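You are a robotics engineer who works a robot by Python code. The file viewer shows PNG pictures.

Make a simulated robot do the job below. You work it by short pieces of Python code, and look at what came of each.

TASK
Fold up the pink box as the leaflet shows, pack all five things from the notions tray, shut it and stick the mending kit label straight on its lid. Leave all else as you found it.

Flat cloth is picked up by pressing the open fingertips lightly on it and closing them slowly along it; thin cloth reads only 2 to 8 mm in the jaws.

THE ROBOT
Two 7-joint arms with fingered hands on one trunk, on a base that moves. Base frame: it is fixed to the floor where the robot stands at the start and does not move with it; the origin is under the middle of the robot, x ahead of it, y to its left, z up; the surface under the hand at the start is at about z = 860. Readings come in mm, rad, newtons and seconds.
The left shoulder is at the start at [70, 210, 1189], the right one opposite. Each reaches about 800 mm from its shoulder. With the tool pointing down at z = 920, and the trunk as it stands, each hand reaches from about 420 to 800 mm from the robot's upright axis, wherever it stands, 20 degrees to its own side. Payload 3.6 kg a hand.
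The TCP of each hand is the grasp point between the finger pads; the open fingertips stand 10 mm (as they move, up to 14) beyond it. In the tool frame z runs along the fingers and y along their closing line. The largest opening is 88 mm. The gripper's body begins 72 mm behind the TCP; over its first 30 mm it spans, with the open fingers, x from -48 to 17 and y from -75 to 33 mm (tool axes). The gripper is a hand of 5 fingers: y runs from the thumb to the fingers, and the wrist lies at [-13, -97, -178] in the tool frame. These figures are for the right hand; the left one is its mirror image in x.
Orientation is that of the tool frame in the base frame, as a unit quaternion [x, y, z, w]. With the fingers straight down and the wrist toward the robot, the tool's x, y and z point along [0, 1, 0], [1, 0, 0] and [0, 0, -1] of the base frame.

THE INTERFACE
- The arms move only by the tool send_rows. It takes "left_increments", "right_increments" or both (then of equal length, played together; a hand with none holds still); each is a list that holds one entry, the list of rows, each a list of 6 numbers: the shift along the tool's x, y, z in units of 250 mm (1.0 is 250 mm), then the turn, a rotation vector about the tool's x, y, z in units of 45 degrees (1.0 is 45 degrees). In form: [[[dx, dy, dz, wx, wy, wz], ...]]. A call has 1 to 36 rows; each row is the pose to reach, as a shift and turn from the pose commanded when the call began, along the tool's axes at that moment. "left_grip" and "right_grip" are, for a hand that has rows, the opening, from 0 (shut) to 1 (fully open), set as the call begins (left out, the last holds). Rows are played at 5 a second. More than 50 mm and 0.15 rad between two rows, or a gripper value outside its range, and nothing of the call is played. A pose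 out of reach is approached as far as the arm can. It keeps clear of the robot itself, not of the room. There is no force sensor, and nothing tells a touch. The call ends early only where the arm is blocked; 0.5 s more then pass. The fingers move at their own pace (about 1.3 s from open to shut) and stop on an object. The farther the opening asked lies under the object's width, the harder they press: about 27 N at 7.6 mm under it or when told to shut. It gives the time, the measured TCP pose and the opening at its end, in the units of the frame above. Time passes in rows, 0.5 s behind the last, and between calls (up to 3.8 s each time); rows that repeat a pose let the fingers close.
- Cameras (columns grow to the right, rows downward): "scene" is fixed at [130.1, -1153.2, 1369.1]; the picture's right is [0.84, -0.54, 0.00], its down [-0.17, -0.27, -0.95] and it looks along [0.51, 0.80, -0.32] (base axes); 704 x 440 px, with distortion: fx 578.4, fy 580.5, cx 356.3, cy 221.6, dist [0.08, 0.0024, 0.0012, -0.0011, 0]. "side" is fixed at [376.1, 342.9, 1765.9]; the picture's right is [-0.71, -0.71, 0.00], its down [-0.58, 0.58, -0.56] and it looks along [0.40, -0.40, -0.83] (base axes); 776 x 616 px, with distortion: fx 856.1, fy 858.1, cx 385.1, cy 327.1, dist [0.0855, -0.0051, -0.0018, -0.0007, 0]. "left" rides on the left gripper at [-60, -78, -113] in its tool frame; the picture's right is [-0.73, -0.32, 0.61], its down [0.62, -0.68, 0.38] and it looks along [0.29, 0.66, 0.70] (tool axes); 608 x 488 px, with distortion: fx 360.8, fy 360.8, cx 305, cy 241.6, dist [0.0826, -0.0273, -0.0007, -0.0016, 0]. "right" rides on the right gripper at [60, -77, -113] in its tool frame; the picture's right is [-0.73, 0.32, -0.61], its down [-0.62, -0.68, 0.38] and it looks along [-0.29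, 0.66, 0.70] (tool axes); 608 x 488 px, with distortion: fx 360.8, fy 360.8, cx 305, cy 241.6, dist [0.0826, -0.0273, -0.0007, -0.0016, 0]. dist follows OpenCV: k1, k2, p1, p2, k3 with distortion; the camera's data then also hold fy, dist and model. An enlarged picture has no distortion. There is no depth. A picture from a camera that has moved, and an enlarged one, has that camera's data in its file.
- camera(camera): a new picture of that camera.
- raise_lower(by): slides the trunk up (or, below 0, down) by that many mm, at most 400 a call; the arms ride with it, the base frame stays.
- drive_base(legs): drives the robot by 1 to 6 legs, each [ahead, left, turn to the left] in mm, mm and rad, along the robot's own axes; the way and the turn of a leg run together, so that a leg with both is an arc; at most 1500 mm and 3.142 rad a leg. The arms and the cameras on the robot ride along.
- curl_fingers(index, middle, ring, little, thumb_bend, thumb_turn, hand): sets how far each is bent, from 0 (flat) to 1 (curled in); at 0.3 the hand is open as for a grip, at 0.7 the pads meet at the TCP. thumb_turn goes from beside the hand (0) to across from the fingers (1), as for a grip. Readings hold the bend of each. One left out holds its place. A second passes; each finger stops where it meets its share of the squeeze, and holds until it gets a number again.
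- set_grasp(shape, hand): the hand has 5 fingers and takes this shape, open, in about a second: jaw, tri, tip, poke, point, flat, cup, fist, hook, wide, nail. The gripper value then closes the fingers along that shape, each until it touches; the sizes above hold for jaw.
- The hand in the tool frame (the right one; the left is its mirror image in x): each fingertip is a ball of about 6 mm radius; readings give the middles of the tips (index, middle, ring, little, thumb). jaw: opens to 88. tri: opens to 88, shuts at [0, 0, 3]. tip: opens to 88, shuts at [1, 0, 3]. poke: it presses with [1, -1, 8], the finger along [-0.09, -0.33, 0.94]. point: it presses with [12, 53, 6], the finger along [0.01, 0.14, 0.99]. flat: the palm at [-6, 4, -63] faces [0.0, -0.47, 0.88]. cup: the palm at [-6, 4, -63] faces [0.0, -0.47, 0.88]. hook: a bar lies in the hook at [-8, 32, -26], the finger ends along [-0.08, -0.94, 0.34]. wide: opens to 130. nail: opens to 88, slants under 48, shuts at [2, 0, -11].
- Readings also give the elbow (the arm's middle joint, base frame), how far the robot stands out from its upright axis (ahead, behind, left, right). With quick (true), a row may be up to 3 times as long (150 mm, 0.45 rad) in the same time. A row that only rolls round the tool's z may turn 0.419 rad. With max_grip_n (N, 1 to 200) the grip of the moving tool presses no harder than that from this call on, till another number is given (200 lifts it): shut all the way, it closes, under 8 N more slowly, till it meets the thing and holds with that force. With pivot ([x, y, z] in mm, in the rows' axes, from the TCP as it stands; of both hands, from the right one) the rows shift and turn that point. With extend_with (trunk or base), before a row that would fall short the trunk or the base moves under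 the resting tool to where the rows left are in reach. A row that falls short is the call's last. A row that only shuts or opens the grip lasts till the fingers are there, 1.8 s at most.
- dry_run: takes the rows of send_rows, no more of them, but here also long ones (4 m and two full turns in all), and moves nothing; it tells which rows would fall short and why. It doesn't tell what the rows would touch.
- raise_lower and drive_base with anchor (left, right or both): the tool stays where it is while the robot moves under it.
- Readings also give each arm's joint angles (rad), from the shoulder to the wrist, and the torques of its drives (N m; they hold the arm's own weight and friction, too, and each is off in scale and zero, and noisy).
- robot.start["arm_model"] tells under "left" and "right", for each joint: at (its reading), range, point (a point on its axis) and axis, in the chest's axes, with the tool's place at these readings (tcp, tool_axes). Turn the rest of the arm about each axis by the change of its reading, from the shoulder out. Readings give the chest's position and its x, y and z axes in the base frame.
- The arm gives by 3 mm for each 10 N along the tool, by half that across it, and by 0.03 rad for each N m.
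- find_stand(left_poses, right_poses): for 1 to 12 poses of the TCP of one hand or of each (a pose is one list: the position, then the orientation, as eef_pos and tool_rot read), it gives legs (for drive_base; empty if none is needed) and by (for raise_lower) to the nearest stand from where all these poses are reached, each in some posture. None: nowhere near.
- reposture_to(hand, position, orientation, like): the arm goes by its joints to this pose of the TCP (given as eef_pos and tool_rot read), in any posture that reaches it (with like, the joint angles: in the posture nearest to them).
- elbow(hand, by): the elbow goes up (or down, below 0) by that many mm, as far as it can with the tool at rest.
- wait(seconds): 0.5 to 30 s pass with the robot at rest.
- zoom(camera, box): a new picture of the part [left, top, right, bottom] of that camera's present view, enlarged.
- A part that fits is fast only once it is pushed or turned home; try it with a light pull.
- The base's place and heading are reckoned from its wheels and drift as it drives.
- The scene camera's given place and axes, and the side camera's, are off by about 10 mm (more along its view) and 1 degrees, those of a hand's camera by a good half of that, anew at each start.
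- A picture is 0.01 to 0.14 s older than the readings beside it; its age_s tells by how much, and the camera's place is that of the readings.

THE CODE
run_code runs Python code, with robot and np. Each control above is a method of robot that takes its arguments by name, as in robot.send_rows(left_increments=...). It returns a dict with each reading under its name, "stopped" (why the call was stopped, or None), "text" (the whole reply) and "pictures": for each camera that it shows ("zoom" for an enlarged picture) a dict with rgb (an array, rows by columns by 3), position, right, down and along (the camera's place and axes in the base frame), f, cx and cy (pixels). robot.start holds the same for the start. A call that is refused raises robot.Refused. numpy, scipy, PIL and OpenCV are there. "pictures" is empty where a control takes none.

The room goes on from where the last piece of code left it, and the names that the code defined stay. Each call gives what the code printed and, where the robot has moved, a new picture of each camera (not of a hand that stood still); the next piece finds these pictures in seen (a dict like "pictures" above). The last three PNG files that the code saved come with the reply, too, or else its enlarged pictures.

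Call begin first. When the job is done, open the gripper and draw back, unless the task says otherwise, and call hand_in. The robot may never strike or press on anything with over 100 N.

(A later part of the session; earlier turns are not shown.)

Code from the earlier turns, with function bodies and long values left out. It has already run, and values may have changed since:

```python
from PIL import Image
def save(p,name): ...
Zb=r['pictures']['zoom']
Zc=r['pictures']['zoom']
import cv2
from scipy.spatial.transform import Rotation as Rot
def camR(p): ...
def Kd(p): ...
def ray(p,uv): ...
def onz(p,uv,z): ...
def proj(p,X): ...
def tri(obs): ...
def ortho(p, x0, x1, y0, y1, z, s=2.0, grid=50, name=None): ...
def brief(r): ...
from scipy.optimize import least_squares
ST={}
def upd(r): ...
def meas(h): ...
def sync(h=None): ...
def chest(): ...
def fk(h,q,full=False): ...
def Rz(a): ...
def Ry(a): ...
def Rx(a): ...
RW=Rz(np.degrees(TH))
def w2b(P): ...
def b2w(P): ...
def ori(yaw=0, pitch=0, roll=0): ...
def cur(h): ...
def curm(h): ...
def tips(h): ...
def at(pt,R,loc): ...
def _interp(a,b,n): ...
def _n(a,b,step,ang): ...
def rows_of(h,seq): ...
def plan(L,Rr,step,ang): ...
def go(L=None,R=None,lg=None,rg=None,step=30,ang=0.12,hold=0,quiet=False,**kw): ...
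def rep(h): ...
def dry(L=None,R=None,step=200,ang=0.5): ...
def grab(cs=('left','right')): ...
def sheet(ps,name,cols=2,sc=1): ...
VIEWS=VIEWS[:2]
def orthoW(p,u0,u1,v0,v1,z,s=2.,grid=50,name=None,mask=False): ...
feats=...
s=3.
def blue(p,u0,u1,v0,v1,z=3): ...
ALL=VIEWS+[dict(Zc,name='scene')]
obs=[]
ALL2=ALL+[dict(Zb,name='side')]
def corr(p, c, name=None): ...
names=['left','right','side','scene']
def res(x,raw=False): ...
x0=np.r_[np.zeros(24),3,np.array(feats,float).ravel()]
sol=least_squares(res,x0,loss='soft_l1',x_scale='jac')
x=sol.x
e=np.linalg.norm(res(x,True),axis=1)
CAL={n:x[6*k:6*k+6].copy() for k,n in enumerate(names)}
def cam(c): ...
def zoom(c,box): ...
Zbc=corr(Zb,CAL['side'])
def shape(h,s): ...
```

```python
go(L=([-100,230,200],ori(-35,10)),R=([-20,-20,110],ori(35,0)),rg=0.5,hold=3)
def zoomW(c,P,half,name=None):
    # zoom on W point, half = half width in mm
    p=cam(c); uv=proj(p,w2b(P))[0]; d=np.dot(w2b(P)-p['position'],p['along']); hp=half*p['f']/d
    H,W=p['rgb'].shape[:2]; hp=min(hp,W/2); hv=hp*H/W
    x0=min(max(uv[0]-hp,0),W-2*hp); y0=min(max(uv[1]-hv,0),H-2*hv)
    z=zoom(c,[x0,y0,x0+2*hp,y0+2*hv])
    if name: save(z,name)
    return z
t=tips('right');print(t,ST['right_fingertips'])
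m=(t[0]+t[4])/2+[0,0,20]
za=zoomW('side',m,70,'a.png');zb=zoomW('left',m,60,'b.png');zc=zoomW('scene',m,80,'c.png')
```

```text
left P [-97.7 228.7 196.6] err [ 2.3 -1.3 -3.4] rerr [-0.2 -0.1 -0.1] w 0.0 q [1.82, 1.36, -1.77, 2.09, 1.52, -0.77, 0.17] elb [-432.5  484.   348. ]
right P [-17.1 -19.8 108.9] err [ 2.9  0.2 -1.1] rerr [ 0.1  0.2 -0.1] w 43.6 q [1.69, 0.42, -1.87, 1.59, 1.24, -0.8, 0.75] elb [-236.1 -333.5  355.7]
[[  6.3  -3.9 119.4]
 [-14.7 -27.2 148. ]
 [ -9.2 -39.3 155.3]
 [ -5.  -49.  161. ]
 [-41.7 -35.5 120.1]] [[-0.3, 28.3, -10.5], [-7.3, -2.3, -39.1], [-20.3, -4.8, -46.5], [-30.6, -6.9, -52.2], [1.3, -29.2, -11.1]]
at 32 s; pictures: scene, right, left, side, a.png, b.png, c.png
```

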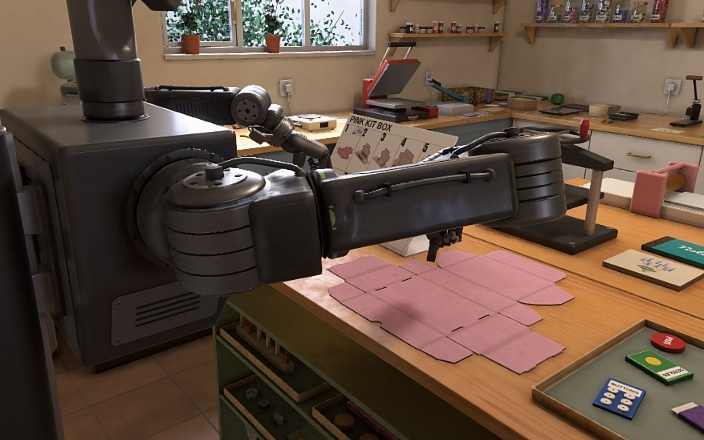

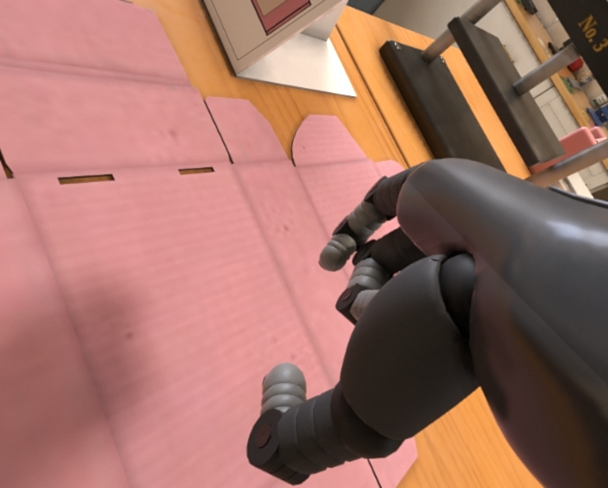

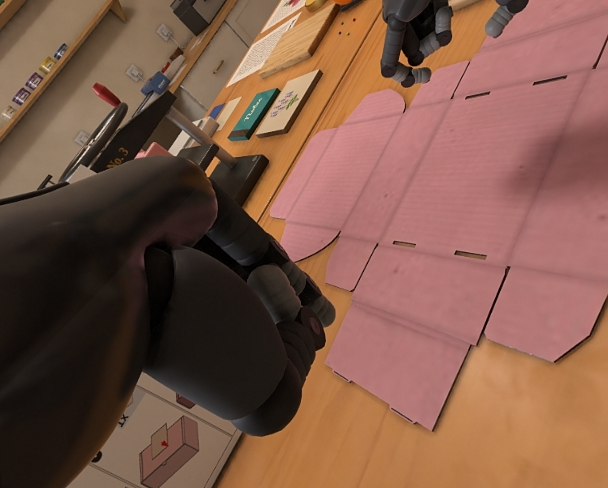

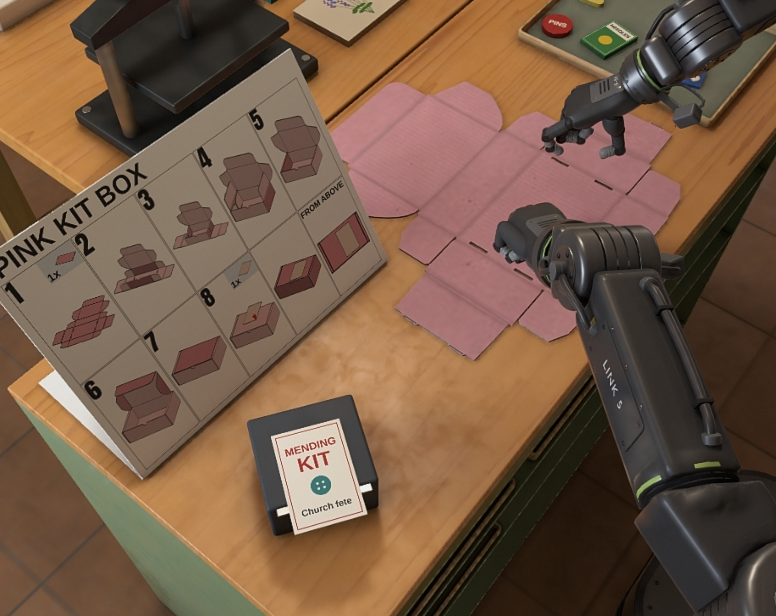

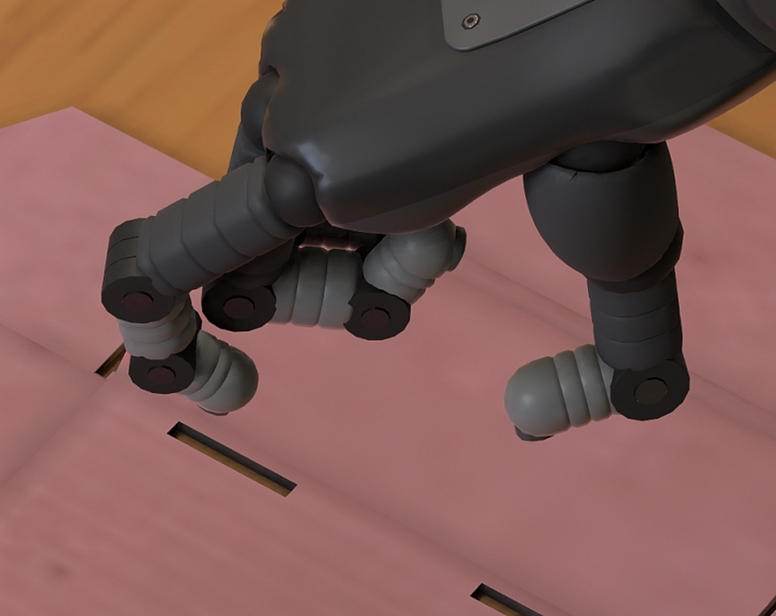

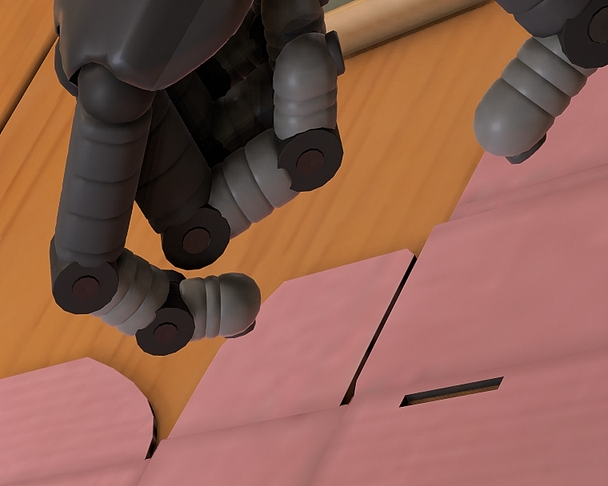

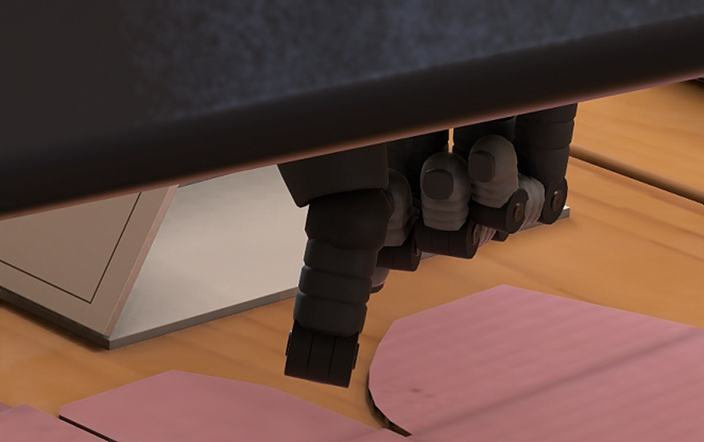

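```python
P,R=meas('right')
for k,a,b in [('thumb tip',(538,398),(507,125)),('thumb IP cap',(649,392),(604,22)),('thumb nail',(524,437),(516,162)),('idx tip',(228,378),(232,302)),('idx nail',(226,413),(252,328)),('idx DIP',(160,376),(166,334)),('idx PIP',(137,299),(84,293)),('idx MCP',(292,190),(115,92)),('mid PIP',(236,306),(197,241)),('mid DIP',(377,315),(310,162))]:
    X,e=tri([(za,a),(zb,b)]); print(k,(X-P)@R,e)
print(ST['right_fingertips'])
for kw in [dict(index=0.0),dict(index=0.3),dict(thumb_bend=0.38),dict(thumb_bend=0.5),dict(thumb_bend=0.2)]:
    r=upd(robot.curl_fingers(hand='right',**kw));print(kw,r['right_shape'],r['right_bend'],r['right_fingertips'])
za=zoomW('side',m,90,'a.png')
```

```text
thumb tip [ -1.4 -30.9  -8.8] [0.3, 0.3]
thumb IP cap [  5.7 -48.9 -18.9] [0.3, 0.3]
thumb nail [  3.3 -29.3  -3.6] [0.1, 0.1]
idx tip [-2.6 25.4 -9.2] [0.0, 0.0]
idx nail [-0.6 24.6 -2.4] [0.2, 0.2]
idx DIP [  3.   38.6 -14.6] [0.3, 0.3]
idx PIP [  5.2  46.4 -34.6] [0.4, 0.4]
idx MCP [  6.3  23.  -63.7] [0.4, 0.4]
mid PIP [ -7.5  25.7 -22.7] [0.3, 0.3]
mid DIP [ -5.    0.9 -24.1] [0.1, 0.1]
[[-0.3, 28.3, -10.5], [-7.3, -2.3, -39.1], [-20.3, -4.8, -46.5], [-30.6, -6.9, -52.2], [1.3, -29.2, -11.1]]
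{'index': 0.0} fingers [0.2, 0.93, 0.95, 0.96, 0.38, 1.0] [[9.4, 63.8, -10.9], [-7.3, -2.3, -39.1], [-20.3, -4.8, -46.5], [-30.6, -6.9, -52.2], [1.3, -29.2, -11.1]]
{'index': 0.3} fingers [0.31, 0.93, 0.95, 0.96, 0.38, 1.0] [[5.0, 49.1, 2.2], [-7.3, -2.3, -39.1], [-20.3, -4.8, -46.5], [-30.6, -6.9, -52.2], [1.3, -29.2, -11.1]]
{'thumb_bend': 0.38} fingers [0.3, 0.93, 0.95, 0.96, 0.39, 1.0] [[4.8, 50.2, 2.1], [-7.3, -2.3, -39.1], [-20.3, -4.8, -46.5], [-30.6, -6.9, -52.2], [-13.1, -36.0, 0.4]]
{'thumb_bend': 0.5} fingers [0.3, 0.93, 0.95, 0.96, 0.43, 1.0] [[4.8, 50.2, 2.1], [-7.3, -2.3, -39.1], [-20.3, -4.8, -46.5], [-30.6, -6.9, -52.2], [-11.9, -27.6, 1.3]]
{'thumb_bend': 0.2} fingers [0.3, 0.93, 0.95, 0.96, 0.26, 1.0] [[4.8, 50.2, 2.1], [-7.3, -2.3, -39.1], [-20.3, -4.8, -46.5], [-30.6, -6.9, -52.2], [-17.2, -53.9, -4.1]]
at 38 s; pictures: scene, right, side, a.png
```

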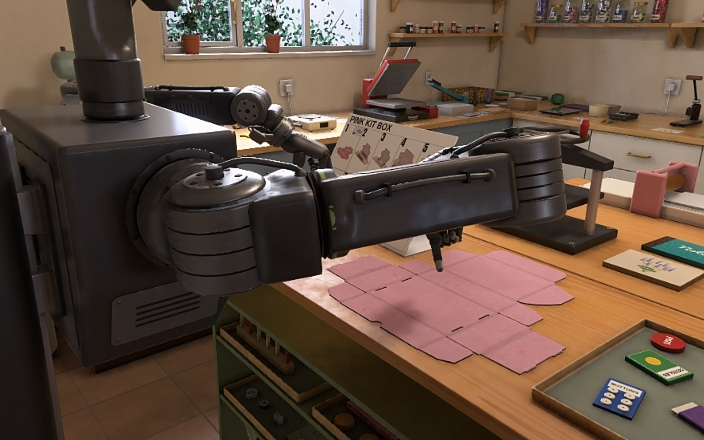

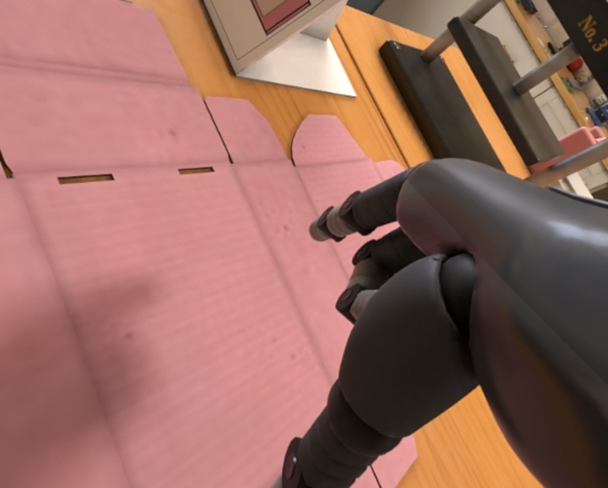

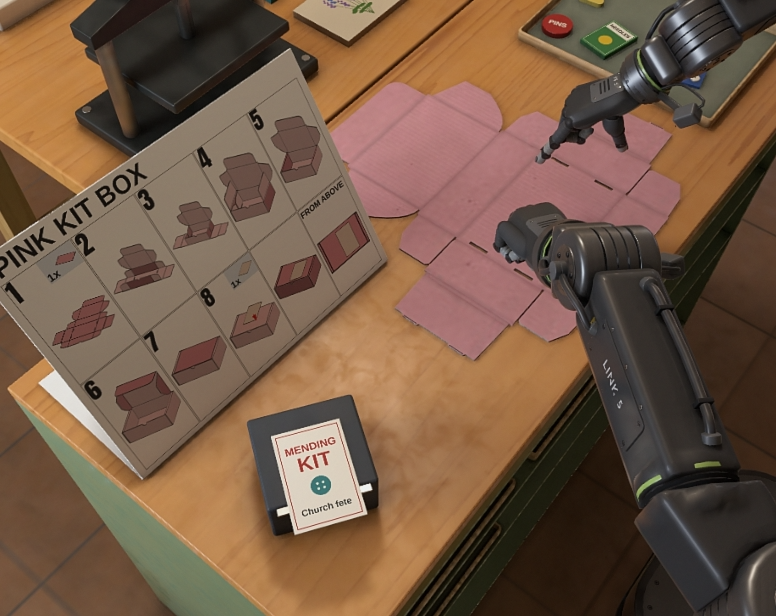

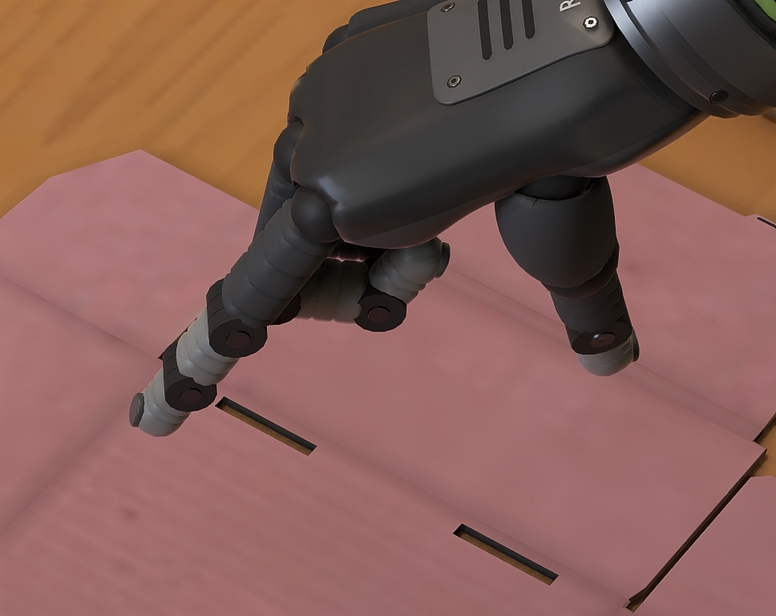

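```python
PAN={}
def addp(n,par,hp,out,poly): PAN[n]=(par,np.array([*hp,0.]),np.array([*out,0.]),np.array([[a,b,0.] for a,b in poly]))
addp('base',None,(0,0),(1,0),[(-69.5,-108),(69.5,-108),(69.5,108),(-69.5,108)])
addp('F','base',(-69.5,0),(-1,0),[(-69.5,-105),(-139,-105),(-139,-11),(-132,-8),(-128.5,0),(-132,8),(-139,11),(-139,105),(-69.5,105)])
addp('B','base',(69.5,0),(1,0),[(69.5,-105),(139.5,-105),(139.5,105),(69.5,105)])
addp('lid','B',(139.5,0),(1,0),[(139.5,-97),(275,-97),(275,97),(139.5,97)])
addp('tuck','lid',(275,0),(1,0),[(275,-92),(318,-92),(332,-86),(338,-72),(338,72),(332,86),(318,92),(275,92)])
for sd,s_ in (('L',1),('R',-1)):
    for w,t_ in (('F',-1),('B',1)):
        addp('e'+w+sd,w,(0,105*s_),(0,s_),[(a*t_,b*s_) for a,b in [(73,105),(137,105),(134,145),(121,170),(77,170),(73,165)]])
    addp('s'+sd,'base',(0,108*s_),(0,s_),[(a,b*s_) for a,b in [(-71,108),(71,108),(71,177.5),(-71,177.5)]])
    addp('t'+sd,'s'+sd,(0,177.5*s_),(0,s_),[(a,b*s_) for a,b in [(-66.7,177.5),(66.7,177.5),(66.7,183.8),(-66.7,183.8)]])
    addp('i'+sd,'t'+sd,(0,183.8*s_),(0,s_),[(a,b*s_) for a,b in [(-66.5,183.8),(66.5,183.8),(64,251.3),(50,251.3),(48,254.5),(26,254.5),(24,251.3),(-24,251.3),(-26,254.5),(-48,254.5),(-50,251.3),(-64,251.3)]])
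    addp('d'+sd,'lid',(0,97*s_),(0,s_),[(a,b*s_) for a,b in [(142.5,97),(144,106),(148,115),(157,127),(175,143),(200,157),(247,157),(268,97)]])
BX=dict(u=3.5,v=3.6,yaw=-0.1,z=2.0,rx=0,ry=0); 
for n in PAN:
    if n!='base': BX[n]=0.
def ptf(n,bx=None):
    bx=bx or BX
    if n=='base': return Rz(bx['yaw'])@Ry(bx['ry'])@Rx(bx['rx']),np.array([bx['u'],bx['v'],bx['z']])
    par,hp,out,_=PAN[n]; R,t=ptf(par,bx)
    Ri=Rot.from_rotvec(np.cross(out,[0,0,1.])*np.radians(bx[n])).as_matrix()
    return R@Ri,R@(hp-Ri@hp)+t
def pp(n,pt,bx=None,**kw):
    b=dict(bx or BX);b.update(kw);R,t=ptf(n,b); return np.array(pt,float)@R.T+t
def bw(pt): return pp('base',pt)-[0,0,BX['z']]
def overlay(p,bx=None,name=None,only=None,tp=True):
    im=np.ascontiguousarray(p['rgb']).copy()
    for n in (only or PAN):
        X=pp(n,PAN[n][3],bx); uv=proj(p,w2b(X))
        for a,b in zip(uv,np.roll(uv,-1,0)):
            if a[0]>-5e3 and b[0]>-5e3: cv2.line(im,tuple((a*8).astype(int).tolist()),tuple((b*8).astype(int).tolist()),(0,255,0),1,cv2.LINE_AA,3)
    if tp:
        for h in ('left','right'):
            for q in proj(p,w2b(tips(h)[[0,4]])):
                if q[0]>-5e3: cv2.circle(im,tuple(q.astype(int).tolist()),3,(255,255,0),1)
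    if name: Image.fromarray(im).save(name)
    return im
def fine(h,target,n=2,tol=0.6):
    # bring the measured pose onto target by shifting the command
    for k in range(n):
        e=target[0]-curm(h)[0]
        if np.linalg.norm(e)<tol: break
        tg=(cur(h)[0]+e,target[1]); go(**{('L' if h=='left' else 'R'):tg},hold=1,quiet=True)
go(R=([-130,-110,130],ori(10,10)),rg=0.5)
shape('right','nail'); go(R=cur('right'),rg=0.5,hold=2)
r=upd(robot.curl_fingers(hand='right',index=0.0)); print(r['right_fingertips'])
RL=ori(-50,0); LT=np.array(ST['left_fingertips'][0])
go(L=[at([15,70,120],RL,LT),at([15,70,25],RL,LT)],hold=2)
print(tips('left'),ST['left_joint torques'])
overlay(cam('side'),name='a.png');
```

```text
right P [-127.9 -109.8  132.6] err [2.1 0.2 2.6] rerr [-0.  -0.1  0. ] w 41.7 q [1.71, 0.78, -1.86, 2.33, 0.66, -1.28, 1.59] elb [-292.1 -427.9  354. ]
right nail [0.31, 0.93, 0.95, 0.96, 0.33, 0.97] [[-0.2, 48.1, 2.7], [-6.7, -4.1, -38.7], [-20.9, -5.9, -47.0], [-30.6, -6.9, -52.2], [0.7, -50.0, 0.6]] 81.6
right P [-127.9 -109.8  132.5] err [2.1 0.2 2.5] rerr [-0.  -0.1  0. ] w 43.7 q [1.71, 0.78, -1.86, 2.33, 0.66, -1.28, 1.58] elb [-292.1 -427.9  354. ]
[[7.9, 63.3, -10.3], [-7.8, -3.6, -39.9], [-20.8, -5.8, -45.9], [-30.6, -6.9, -52.2], [1.6, -28.8, -11.0]]
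left P [15.6 69.8 28.8] err [-0.1 -1.8  0.7] rerr [ 0.1  0.  -0.1] w 0.0 q [1.43, 0.56, -1.77, 1.33, 1.6, -0.63, -0.13] elb [-254.9  331.8  292.1]
[[14.9 68.2 25.7]
 [18.7 76.1 67.6]
 [27.8 88.4 75.3]
 [35.6 95.8 80.9]
 [10.8 68.  63.8]] [15.16, 0.16, 5.5, 0.16, -0.04, 0.52, 0.04]
at 47 s; pictures: scene, right, left, side, a.png
```

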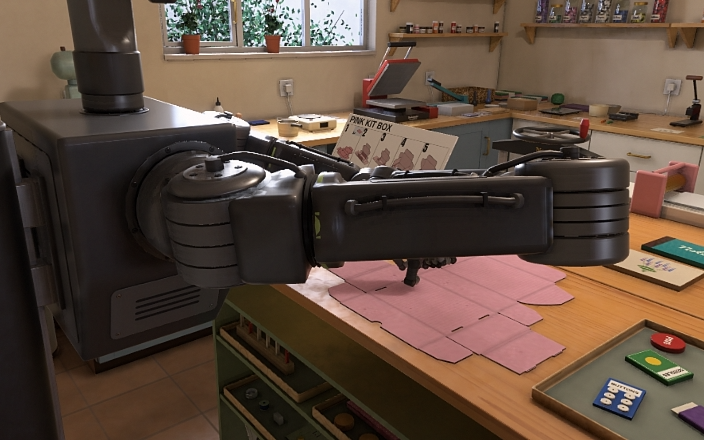

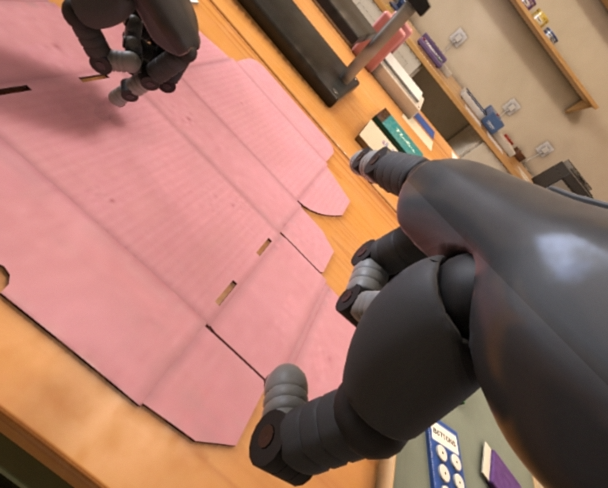

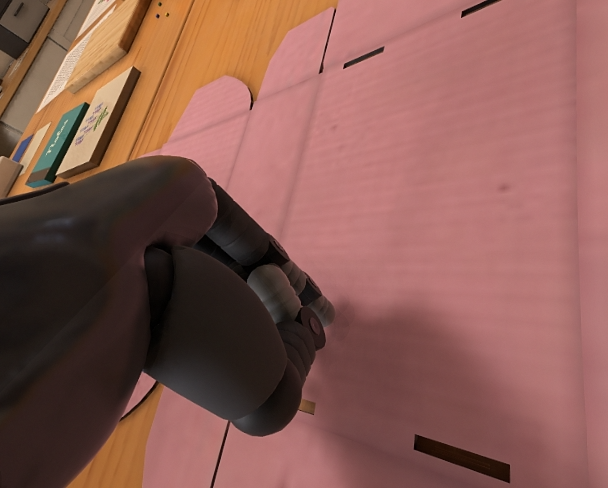

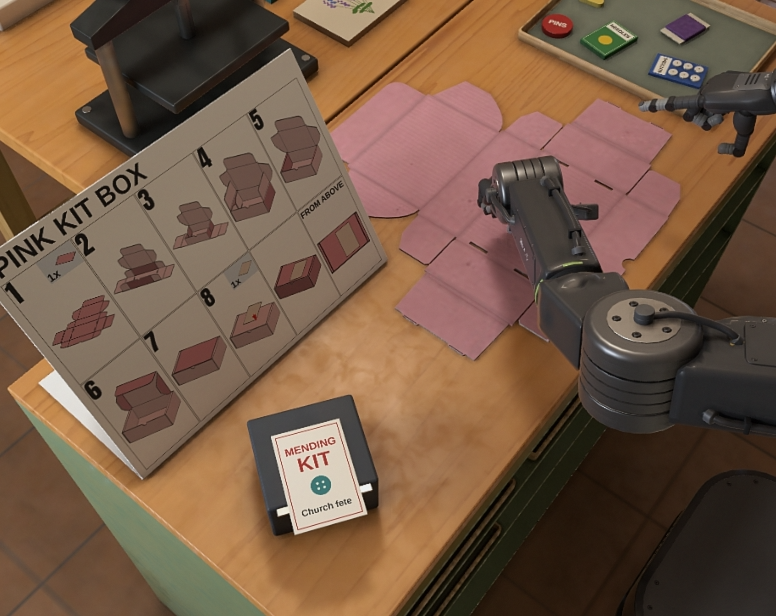

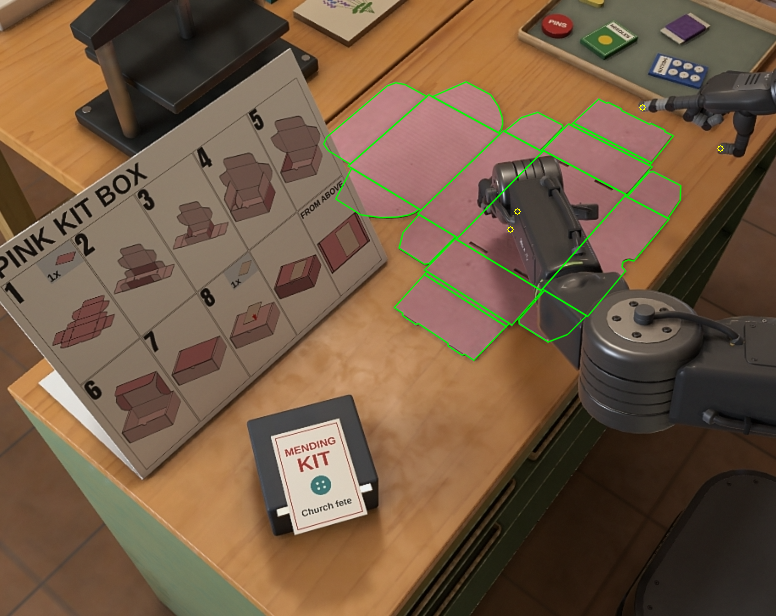

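```python
def probe(h,d,n,show=0):
    for k in range(n):
        P,R=cur(h); go(**{('L' if h=='left' else 'R'):(P+np.array(d,float),R)},quiet=True,hold=1)
        Pm,Rm=curm(h)
        print('cmd',cur(h)[0],'err',Pm-cur(h)[0],'tip',tips(h)[show],'loc',ST[h+'_fingertips'][show],'tq',ST[h+'_joint torques'])
probe('left',[0,0,-6],2);probe('left',[0,0,-2],6)
```

```text
cmd [15.6 71.6 22.1] err [-0.7 -1.2 -0.9] tip [14.3 68.8 18.1] loc [-1.5, 0.8, 3.1] tq [15.05, -0.2, 5.52, 0.22, -0.05, 0.52, 0.05]
cmd [15.6 71.6 16.1] err [ 0.7 -1.5 -2.9] tip [15.6 68.5 10.1] loc [-1.5, 0.8, 3.1] tq [15.07, -0.07, 5.68, -0.12, -0.03, 0.52, -0.01]
cmd [15.6 71.6 14.1] err [ 1.  -1.3 -1.4] tip [15.5 68.7 10.7] loc [-1.9, 0.5, 2.0] tq [14.35, -0.02, 5.35, -0.24, -0.03, 0.35, -0.04]
cmd [15.6 71.6 12.1] err [ 1.2 -1.5  0.4] tip [15.7 68.5 10.5] loc [-1.9, 0.5, 2.0] tq [11.82, -0.36, 3.68, 0.08, 0.08, -0.2, -0.06]
cmd [15.6 71.6 10.1] err [ 1.3 -1.4  2.4] tip [14.3 68.8 10.2] loc [-2.9, -0.6, 2.3] tq [10.16, 0.95, 1.9, -0.1, -0.19, -0.68, -0.09]
cmd [15.6 71.6  8.1] err [ 1.9 -1.9  3. ] tip [14.4 70.   9.6] loc [-2.2, -2.3, 1.5] tq [7.65, 1.33, 0.29, -0.48, -0.43, -1.11, -0.15]
cmd [15.6 71.6  6.1] err [ 1.8 -1.8  4.5] tip [14.1 71.3  8.4] loc [-1.6, -3.3, 2.2] tq [6.69, 0.68, 0.08, -0.86, -0.41, -1.01, -0.21]
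cmd [15.6 71.6  4.1] err [ 1.8 -1.8  6.7] tip [14.6 69.8  8.3] loc [-2.2, -1.8, 2.5] tq [5.3, 1.08, -1.1, -0.18, -0.48, -1.19, -0.16]
at 53 s; pictures: scene, left, side
```

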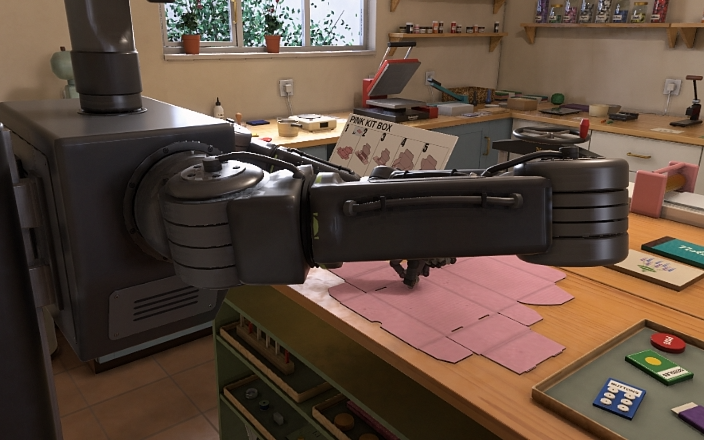

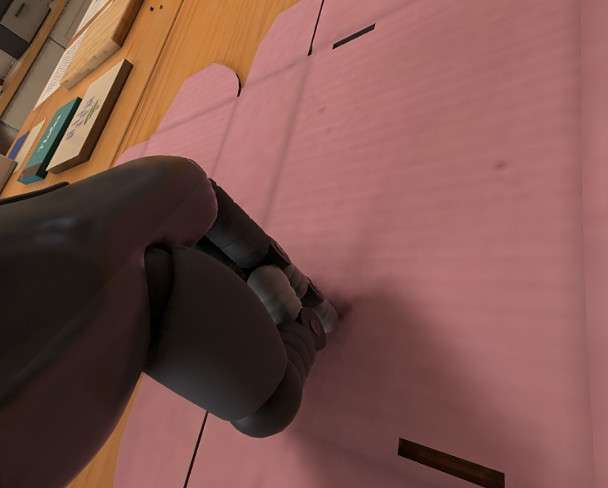

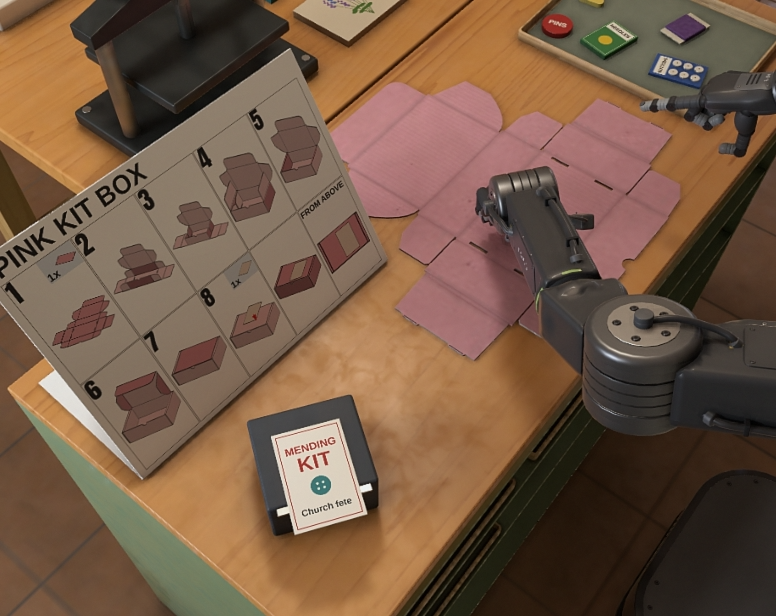

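```python
T0={}
def tare(h): T0[h]=np.array(ST[h+'_joint torques'],float)
def force(h,pt=None):
    P,R,pts,axs=fk(h,ST[h+'_joint angles'],True)
    X=P if pt is None else w2b(pt)
    J=np.cross(axs,X-pts)/1000.
    w=np.array([1,1,1,1,2,2,2.])
    F=np.linalg.lstsq(J*w[:,None],-(np.array(ST[h+'_joint torques'])-T0[h])*w,rcond=None)[0]
    return F@RW  # force on the hand, W axes
def mv(h,tg,**kw): return go(**{('L' if h=='left' else 'R'):tg},**kw)
def rel(h,d,**kw): return mv(h,(cur(h)[0]+np.array(d,float),cur(h)[1]),**kw)
def probe(h,d,n,show=0,fmax=None):
    for k in range(n):
        rel(h,d,quiet=True,hold=1)
        F=force(h,tips(h)[show])
        print('cmd',cur(h)[0],'err',curm(h)[0]-cur(h)[0],'tip',tips(h)[show],'loc',ST[h+'_fingertips'][show],'F',F)
        if fmax and -F@np.array(d)/np.linalg.norm(d)>fmax: return True
    return False
rel('left',[0,0,3],quiet=True)
RT=np.array([1.5,-29,-11]); RR=ori(5,5)
go(R=[at([-150,-55,60],RR,RT),at([-150,-55,18],RR,RT)],hold=2); tare('right')
probe('right',[0,0,-2],9,4,fmax=4)
t=tips('right')[4]
za=zoomW('scene',t,50,'a.png');zb=zoomW('side',t,60,'b.png')
```

```text
right P [-119.7  -55.2    7.4] err [ 0.5 -1.3 -2.2] rerr [-0.2  0.1 -0.2] w 95.8 q [1.51, 0.44, -2.06, 2.0, 0.5, -1.24, 1.86] elb [-238.8 -340.4  308.8]
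cmd [-120.1  -53.9    7.6] err [ 2.  -0.6 -0.8] tip [-147.7  -55.4   15.3] loc [1.6, -28.8, -11.0] F [-0.6 -0.6  1.2]
cmd [-120.1  -53.9    5.6] err [ 1.7 -0.3 -1.5] tip [-148.1  -55.2   12.6] loc [1.6, -28.8, -11.0] F [-1.  -0.9  1.7]
cmd [-120.1  -53.9    3.6] err [ 1.7 -2.   0.3] tip [-148.1  -56.9   12.4] loc [1.6, -28.8, -11.0] F [ 0.6 -0.3 -0.5]
cmd [-120.1  -53.9    1.6] err [ 1.5 -1.6  0.3] tip [-148.3  -56.4   10.4] loc [1.6, -28.8, -11.0] F [-0.8 -0.8  1.1]
cmd [-120.1  -53.9   -0.4] err [ 0.5 -0.9  0.4] tip [-149.3  -55.7    8.5] loc [1.6, -28.8, -11.0] F [-0.5  0.   0.7]
cmd [-120.1  -53.9   -2.4] err [ 0.2 -0.6  0.4] tip [-149.6  -55.4    6.5] loc [1.6, -28.8, -11.0] F [-0.4  0.9  2.1]
cmd [-120.1  -53.9   -4.4] err [0.6 0.8 2.1] tip [-149.2  -54.     6.3] loc [1.6, -28.8, -11.0] F [-2.  -0.6  5.2]
at 62 s; pictures: scene, right, side, a.png, b.png
```

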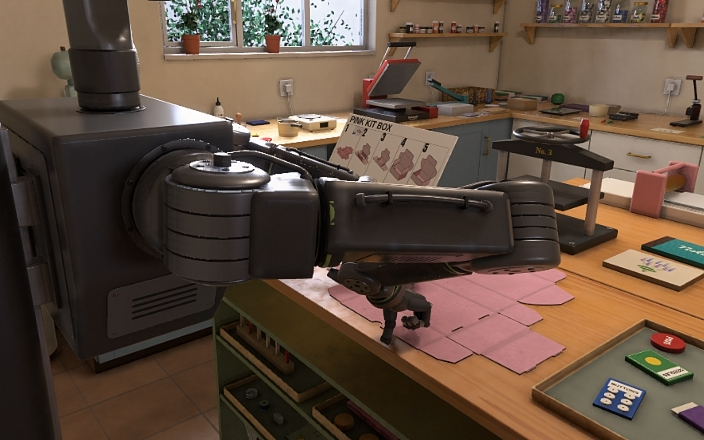

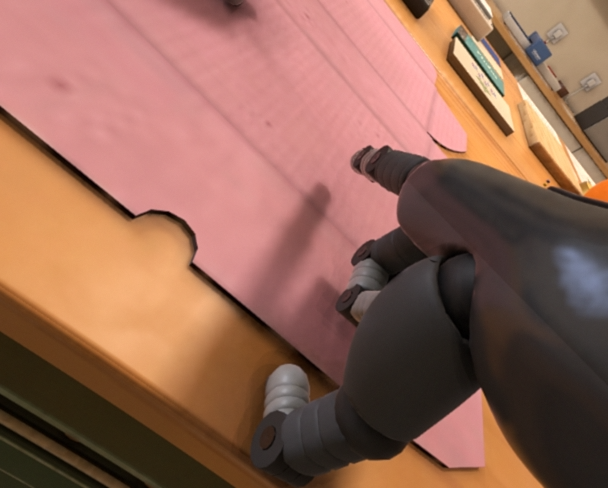

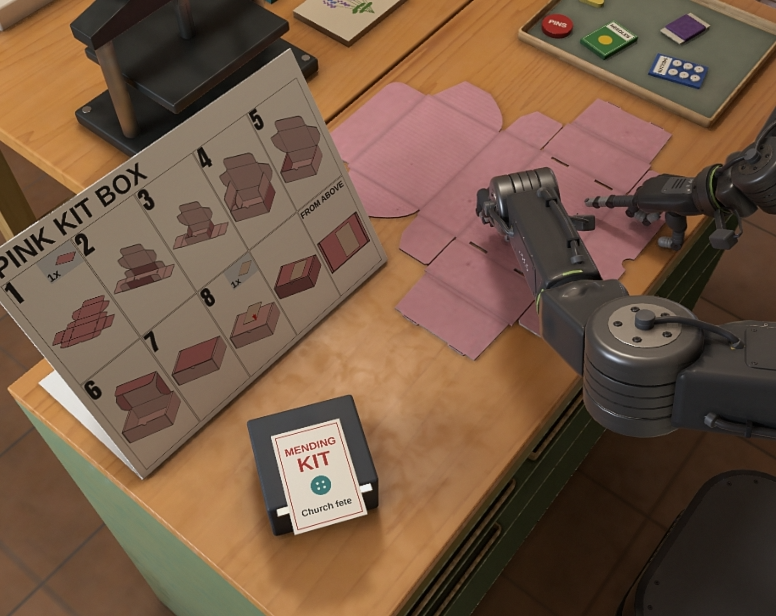

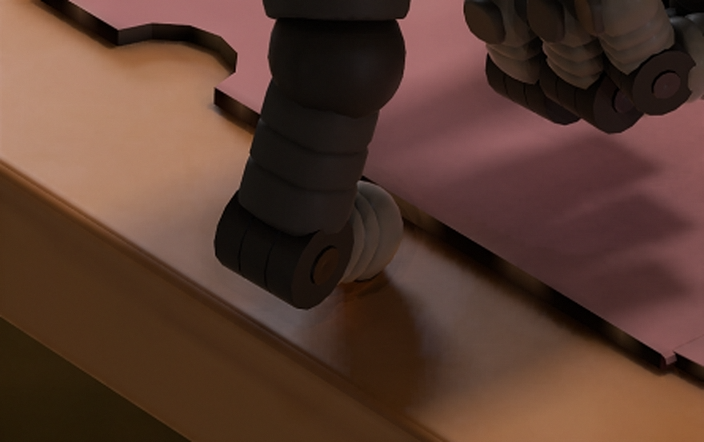

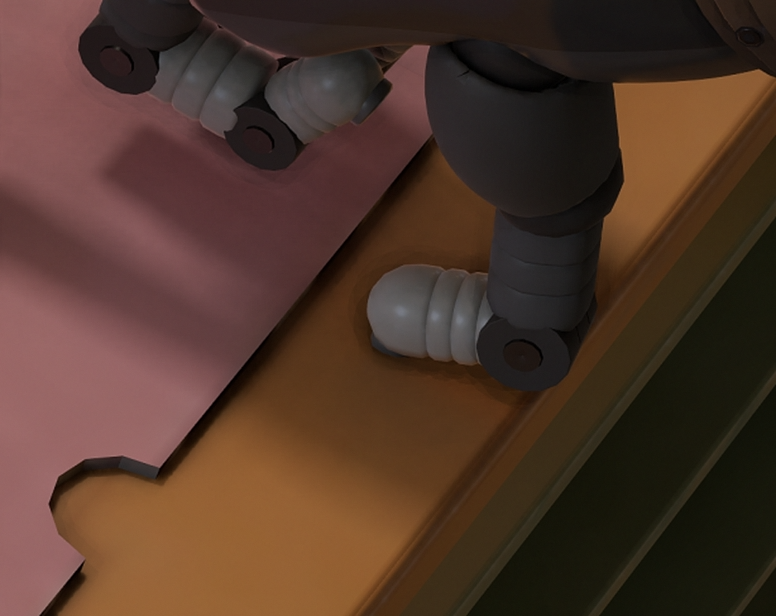

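```python
rel('right',[0,0,1],quiet=True)
probe('right',[3,0,0],6,4,fmax=9)
t=tips('right')[4]
za=zoomW('scene',t,50,'a.png');zb=zoomW('right',t,40,'b.png')
```

```text
cmd [-117.1  -53.9   -3.4] err [0.1 0.2 0.9] tip [-146.6  -54.6    6.1] loc [1.6, -28.8, -11.0] F [-1.5 -0.6  3.2]
cmd [-114.1  -53.9   -3.4] err [-0.  -0.3  2.3] tip [-143.8  -55.1    7.5] loc [1.6, -28.8, -11.0] F [-2.2  0.2  3.5]
cmd [-111.1  -53.9   -3.4] err [0.2 1.  1.6] tip [-140.6  -53.9    6.8] loc [1.6, -28.8, -11.0] F [-2.4 -0.8  4.4]
cmd [-108.1  -53.9   -3.4] err [0.1 0.6 1.3] tip [-137.6  -54.2    6.5] loc [1.6, -28.8, -11.0] F [-3.1  0.2  4. ]
cmd [-105.1  -53.9   -3.4] err [ 0.4 -0.1  1.1] tip [-134.7  -56.8    6.2] loc [-0.2, -29.3, -10.9] F [-6.   0.   5.8]
cmd [-102.1  -53.9   -3.4] err [-2.8 -0.7  2.2] tip [-136.7  -56.3    7.2] loc [1.1, -31.0, -10.9] F [-7.4 -0.5  6.6]
at 67 s; pictures: scene, right, side, a.png, b.png
```

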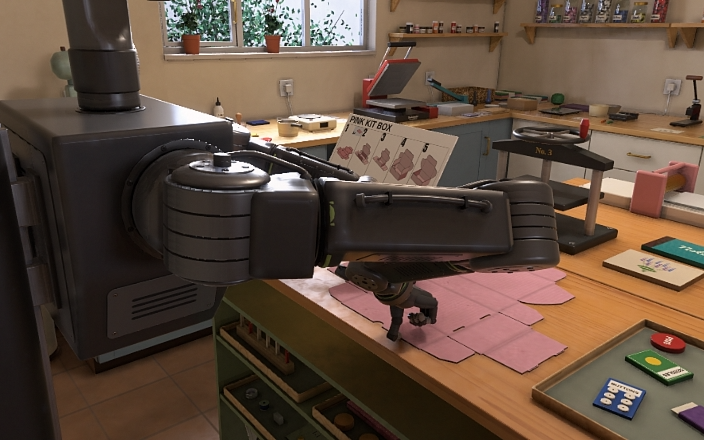

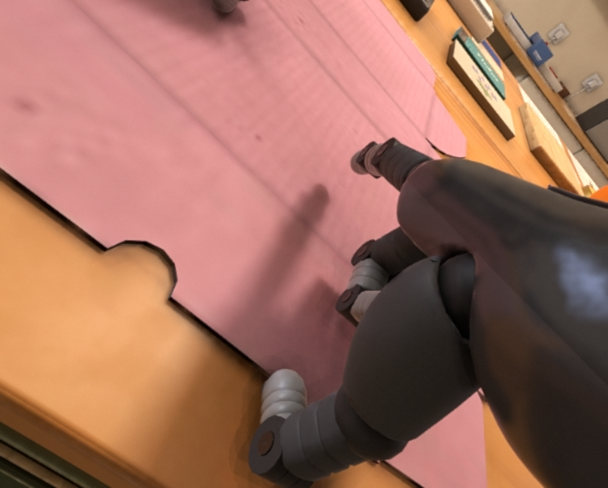

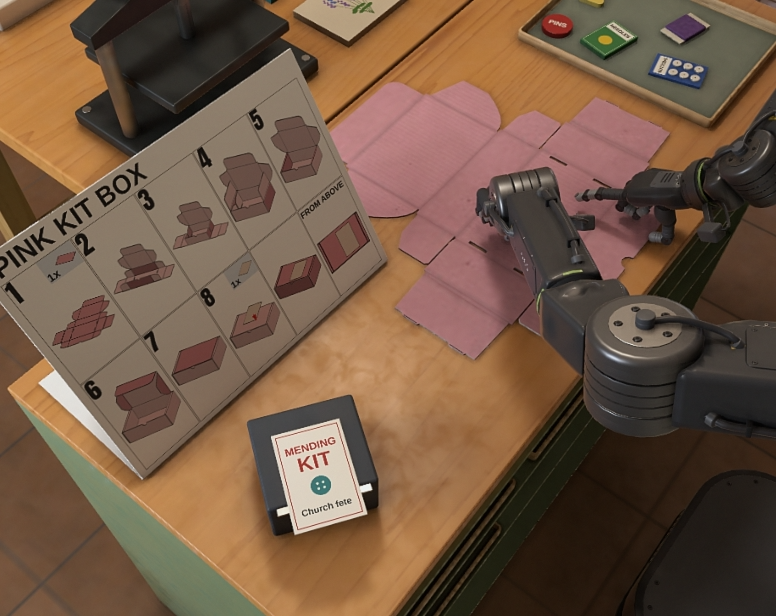

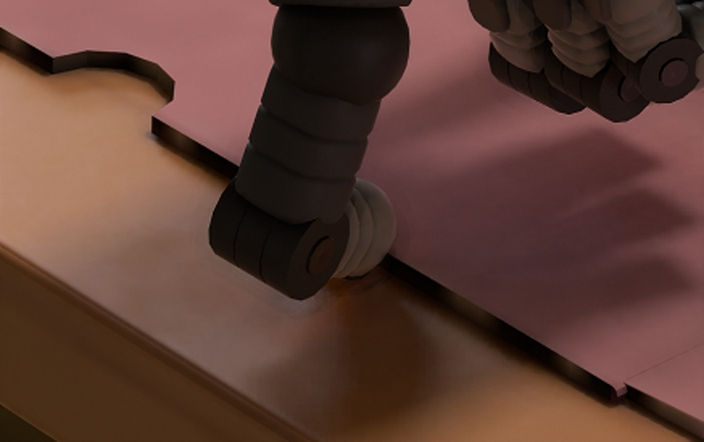

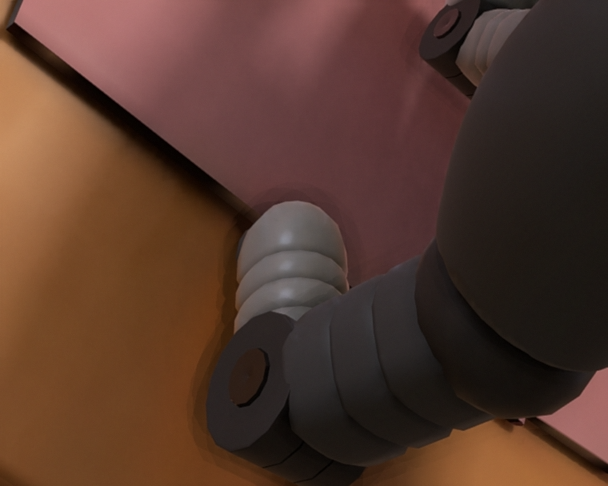

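```python
probe('right',[0.3,0,3],4,4)
t=tips('right')[4]
za=zoomW('scene',t,50,'a.png');zb=zoomW('right',t,40,'b.png')
```

```text
cmd [-101.8  -53.9   -0.4] err [-0.  -0.1 -0.3] tip [-133.6  -55.5    7.7] loc [1.1, -31.0, -10.9] F [-4.9 -2.3  0.7]
cmd [-101.5  -53.9    2.6] err [ 0.5 -0.6 -1.6] tip [-132.8  -56.     9.2] loc [1.1, -31.0, -10.9] F [-3.   0.  -3.1]
cmd [-101.2  -53.9    5.6] err [-0.3  0.4 -2.3] tip [-133.4  -55.1   11.5] loc [1.1, -31.0, -10.9] F [-3.5 -0.2 -2.3]
cmd [-100.9  -53.9    8.6] err [ 1.4  0.1 -1.1] tip [-130.   -55.7   15.7] loc [0.7, -29.7, -10.8] F [-0.8  0.3 -1.2]
at 70 s; pictures: scene, right, side, a.png, b.png
```

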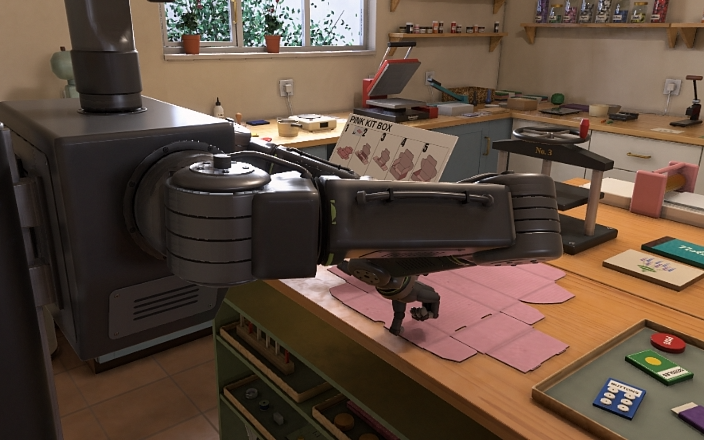

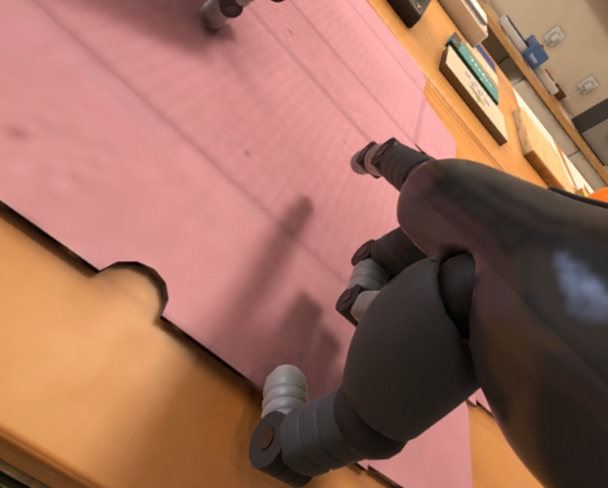

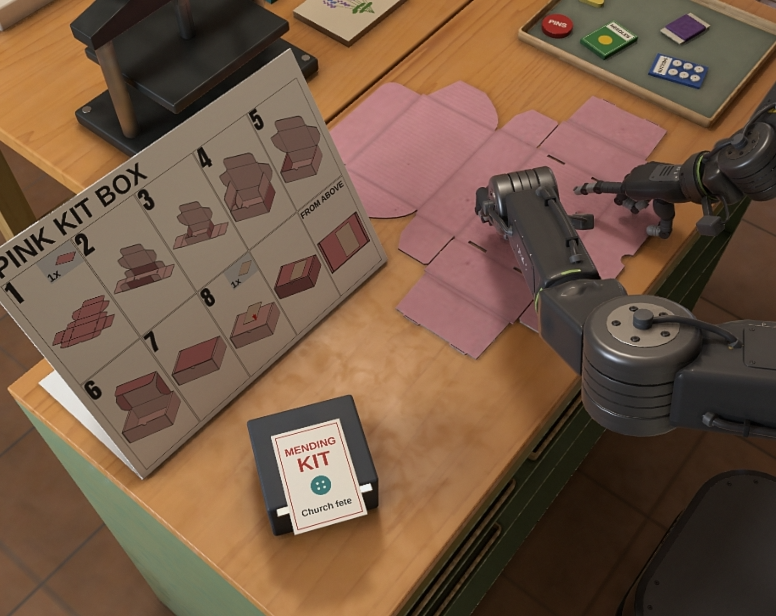

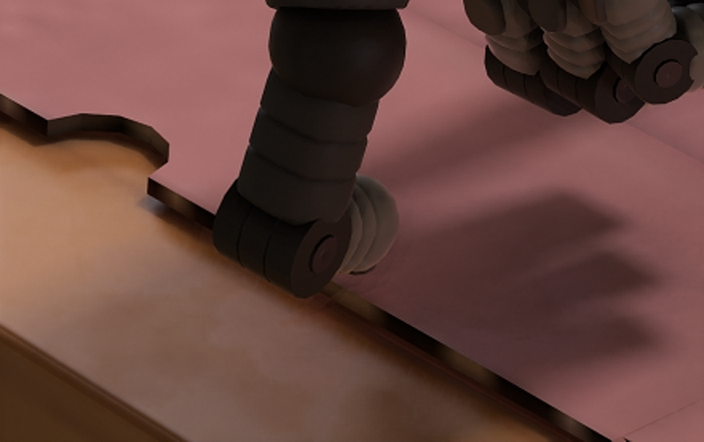

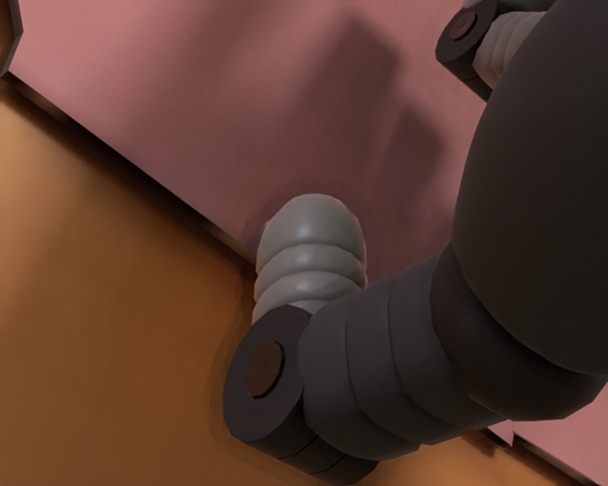

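```python
rel('right',[-25,-5,25],quiet=True)
rel('left',[0,0,40],quiet=True)
shape('left','jaw')
RL=ori(-55,0)
go(L=([15,50,22],RL),hold=1); tare('left')
probe('left',[0,0,-3],7,0,fmax=16); print(tips('left'))
def pinkmask(p):
    im=cv2.GaussianBlur(np.ascontiguousarray(p['rgb']),(0,0),0.7).astype(np.float32)+1
    r,g,b=im[...,0],im[...,1],im[...,2]
    pink=(r/g>1.22)&(b/g>0.82)&(r>55)&(r/g<2.2)
    bg=(b/g<0.74)&(r>50)
    return pink,bg
def silh(p,bx,ss=1):
    H,W=p['rgb'].shape[:2]; m=np.zeros((H,W),np.uint8)
    for n in PAN:
        R,t=ptf(n,bx); X=PAN[n][3]@R.T+t
        sg=np.sign(R[:,2]@(b2w(p['position'])-t-R@PAN[n][3][0])); X=X+1.4*sg*R[:,2]
        Xd=np.concatenate([np.linspace(a,b,3,endpoint=False) for a,b in zip(X,np.roll(X,-1,0))])
        uv=proj(p,w2b(Xd))
        if (uv<-5e3).any(): continue
        cv2.fillPoly(m,[(uv*16).astype(np.int32)],255,cv2.LINE_AA,4)
    return m.astype(np.float32)/255
from scipy.optimize import minimize
def fitmask(ps,keys,bx=None,apply=True):
    bx=dict(bx or BX); M=[pinkmask(p) for p in ps]
    def cost(x):
        b=dict(bx); b.update(zip(keys,x)); c=0
        for p,(pk,bg) in zip(ps,M):
            s_=silh(p,b); c+=(s_*bg).sum()+((1-s_)*pk).sum()
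        return c
    x0=np.array([bx[k] for k in keys]); n=len(keys)
    sc=np.array([{'u':4,'v':4,'yaw':1.5,'z':2,'rx':1,'ry':1}.get(k,6) for k in keys])
    r=minimize(cost,x0,method='Nelder-Mead',options=dict(initial_simplex=np.vstack([x0,x0+np.diag(sc)]),xatol=0.1,fatol=2,maxfev=120*n))
    out=dict(zip(keys,np.round(r.x,1).tolist())); print(out,'cost',round(cost(x0)),'->',round(r.fun))
    if apply: BX.update(out)
    return out
ps=[zoom('side',[320,70,700,372]),zoom('scene',[310,215,590,390]),cam('right')]
fitmask(ps,['u','v','yaw'])
sheet([overlay(p) for p in ps],'a.png')
```

```text
left jaw [0.35, 0.33, 0.36, 0.41, 0.33, 0.98] [[-4.3, 42.8, 4.4], [8.9, 45.5, 4.1], [22.8, 43.2, 1.6], [37.1, 38.4, -12.4], [0.0, -46.9, 1.4]] 81.4
left P [16.2 48.3 18.8] err [ 1.2 -1.7 -3.2] rerr [ 0.1  0.1 -0.2] w 82.6 q [1.37, 0.5, -1.7, 1.25, 1.65, -0.67, -0.29] elb [-248.5  310.5  277.9]
cmd [15. 50. 19.] err [ 2.  -1.4 -1.8] tip [40.1  6.6 13.7] loc [-5.1, 47.7, 3.4] F [ 1.1 -0.7 -0.7]
cmd [15. 50. 16.] err [ 1.2 -2.2 -3.7] tip [39.3  5.7  8.8] loc [-5.1, 47.7, 3.4] F [ 0.3 -0.2 -0.4]
cmd [15. 50. 13.] err [ 0.7 -2.4 -1.3] tip [38.8  5.5  8.2] loc [-5.1, 47.7, 3.4] F [ 1.2 -0.8  1.2]
cmd [15. 50. 10.] err [ 0.  -1.6  1.1] tip [38.1  6.4  8.1] loc [-5.1, 47.7, 3.4] F [ 1.  -0.1  6.4]
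cmd [15. 50.  7.] err [ 0.3 -1.5  4.1] tip [38.5  6.4  8.5] loc [-5.1, 47.7, 3.4] F [-0.3  0.1 11. ]
cmd [15. 50.  4.] err [ 1.2 -1.9  7.1] tip [39.3  6.   9. ] loc [-5.1, 47.7, 3.4] F [-1.6  1.  16.4]
[[ 39.3   6.    9. ]
 [ 52.7  12.3   9.7]
 [ 63.8  20.1  12.1]
 [ 71.4  31.3  27.3]
 [-13.2  90.1   9.1]]
{'u': 7.9, 'v': 2.8, 'yaw': 1.3} cost 36715 -> 21375
at 77 s; pictures: scene, right, left, side, a.png
```

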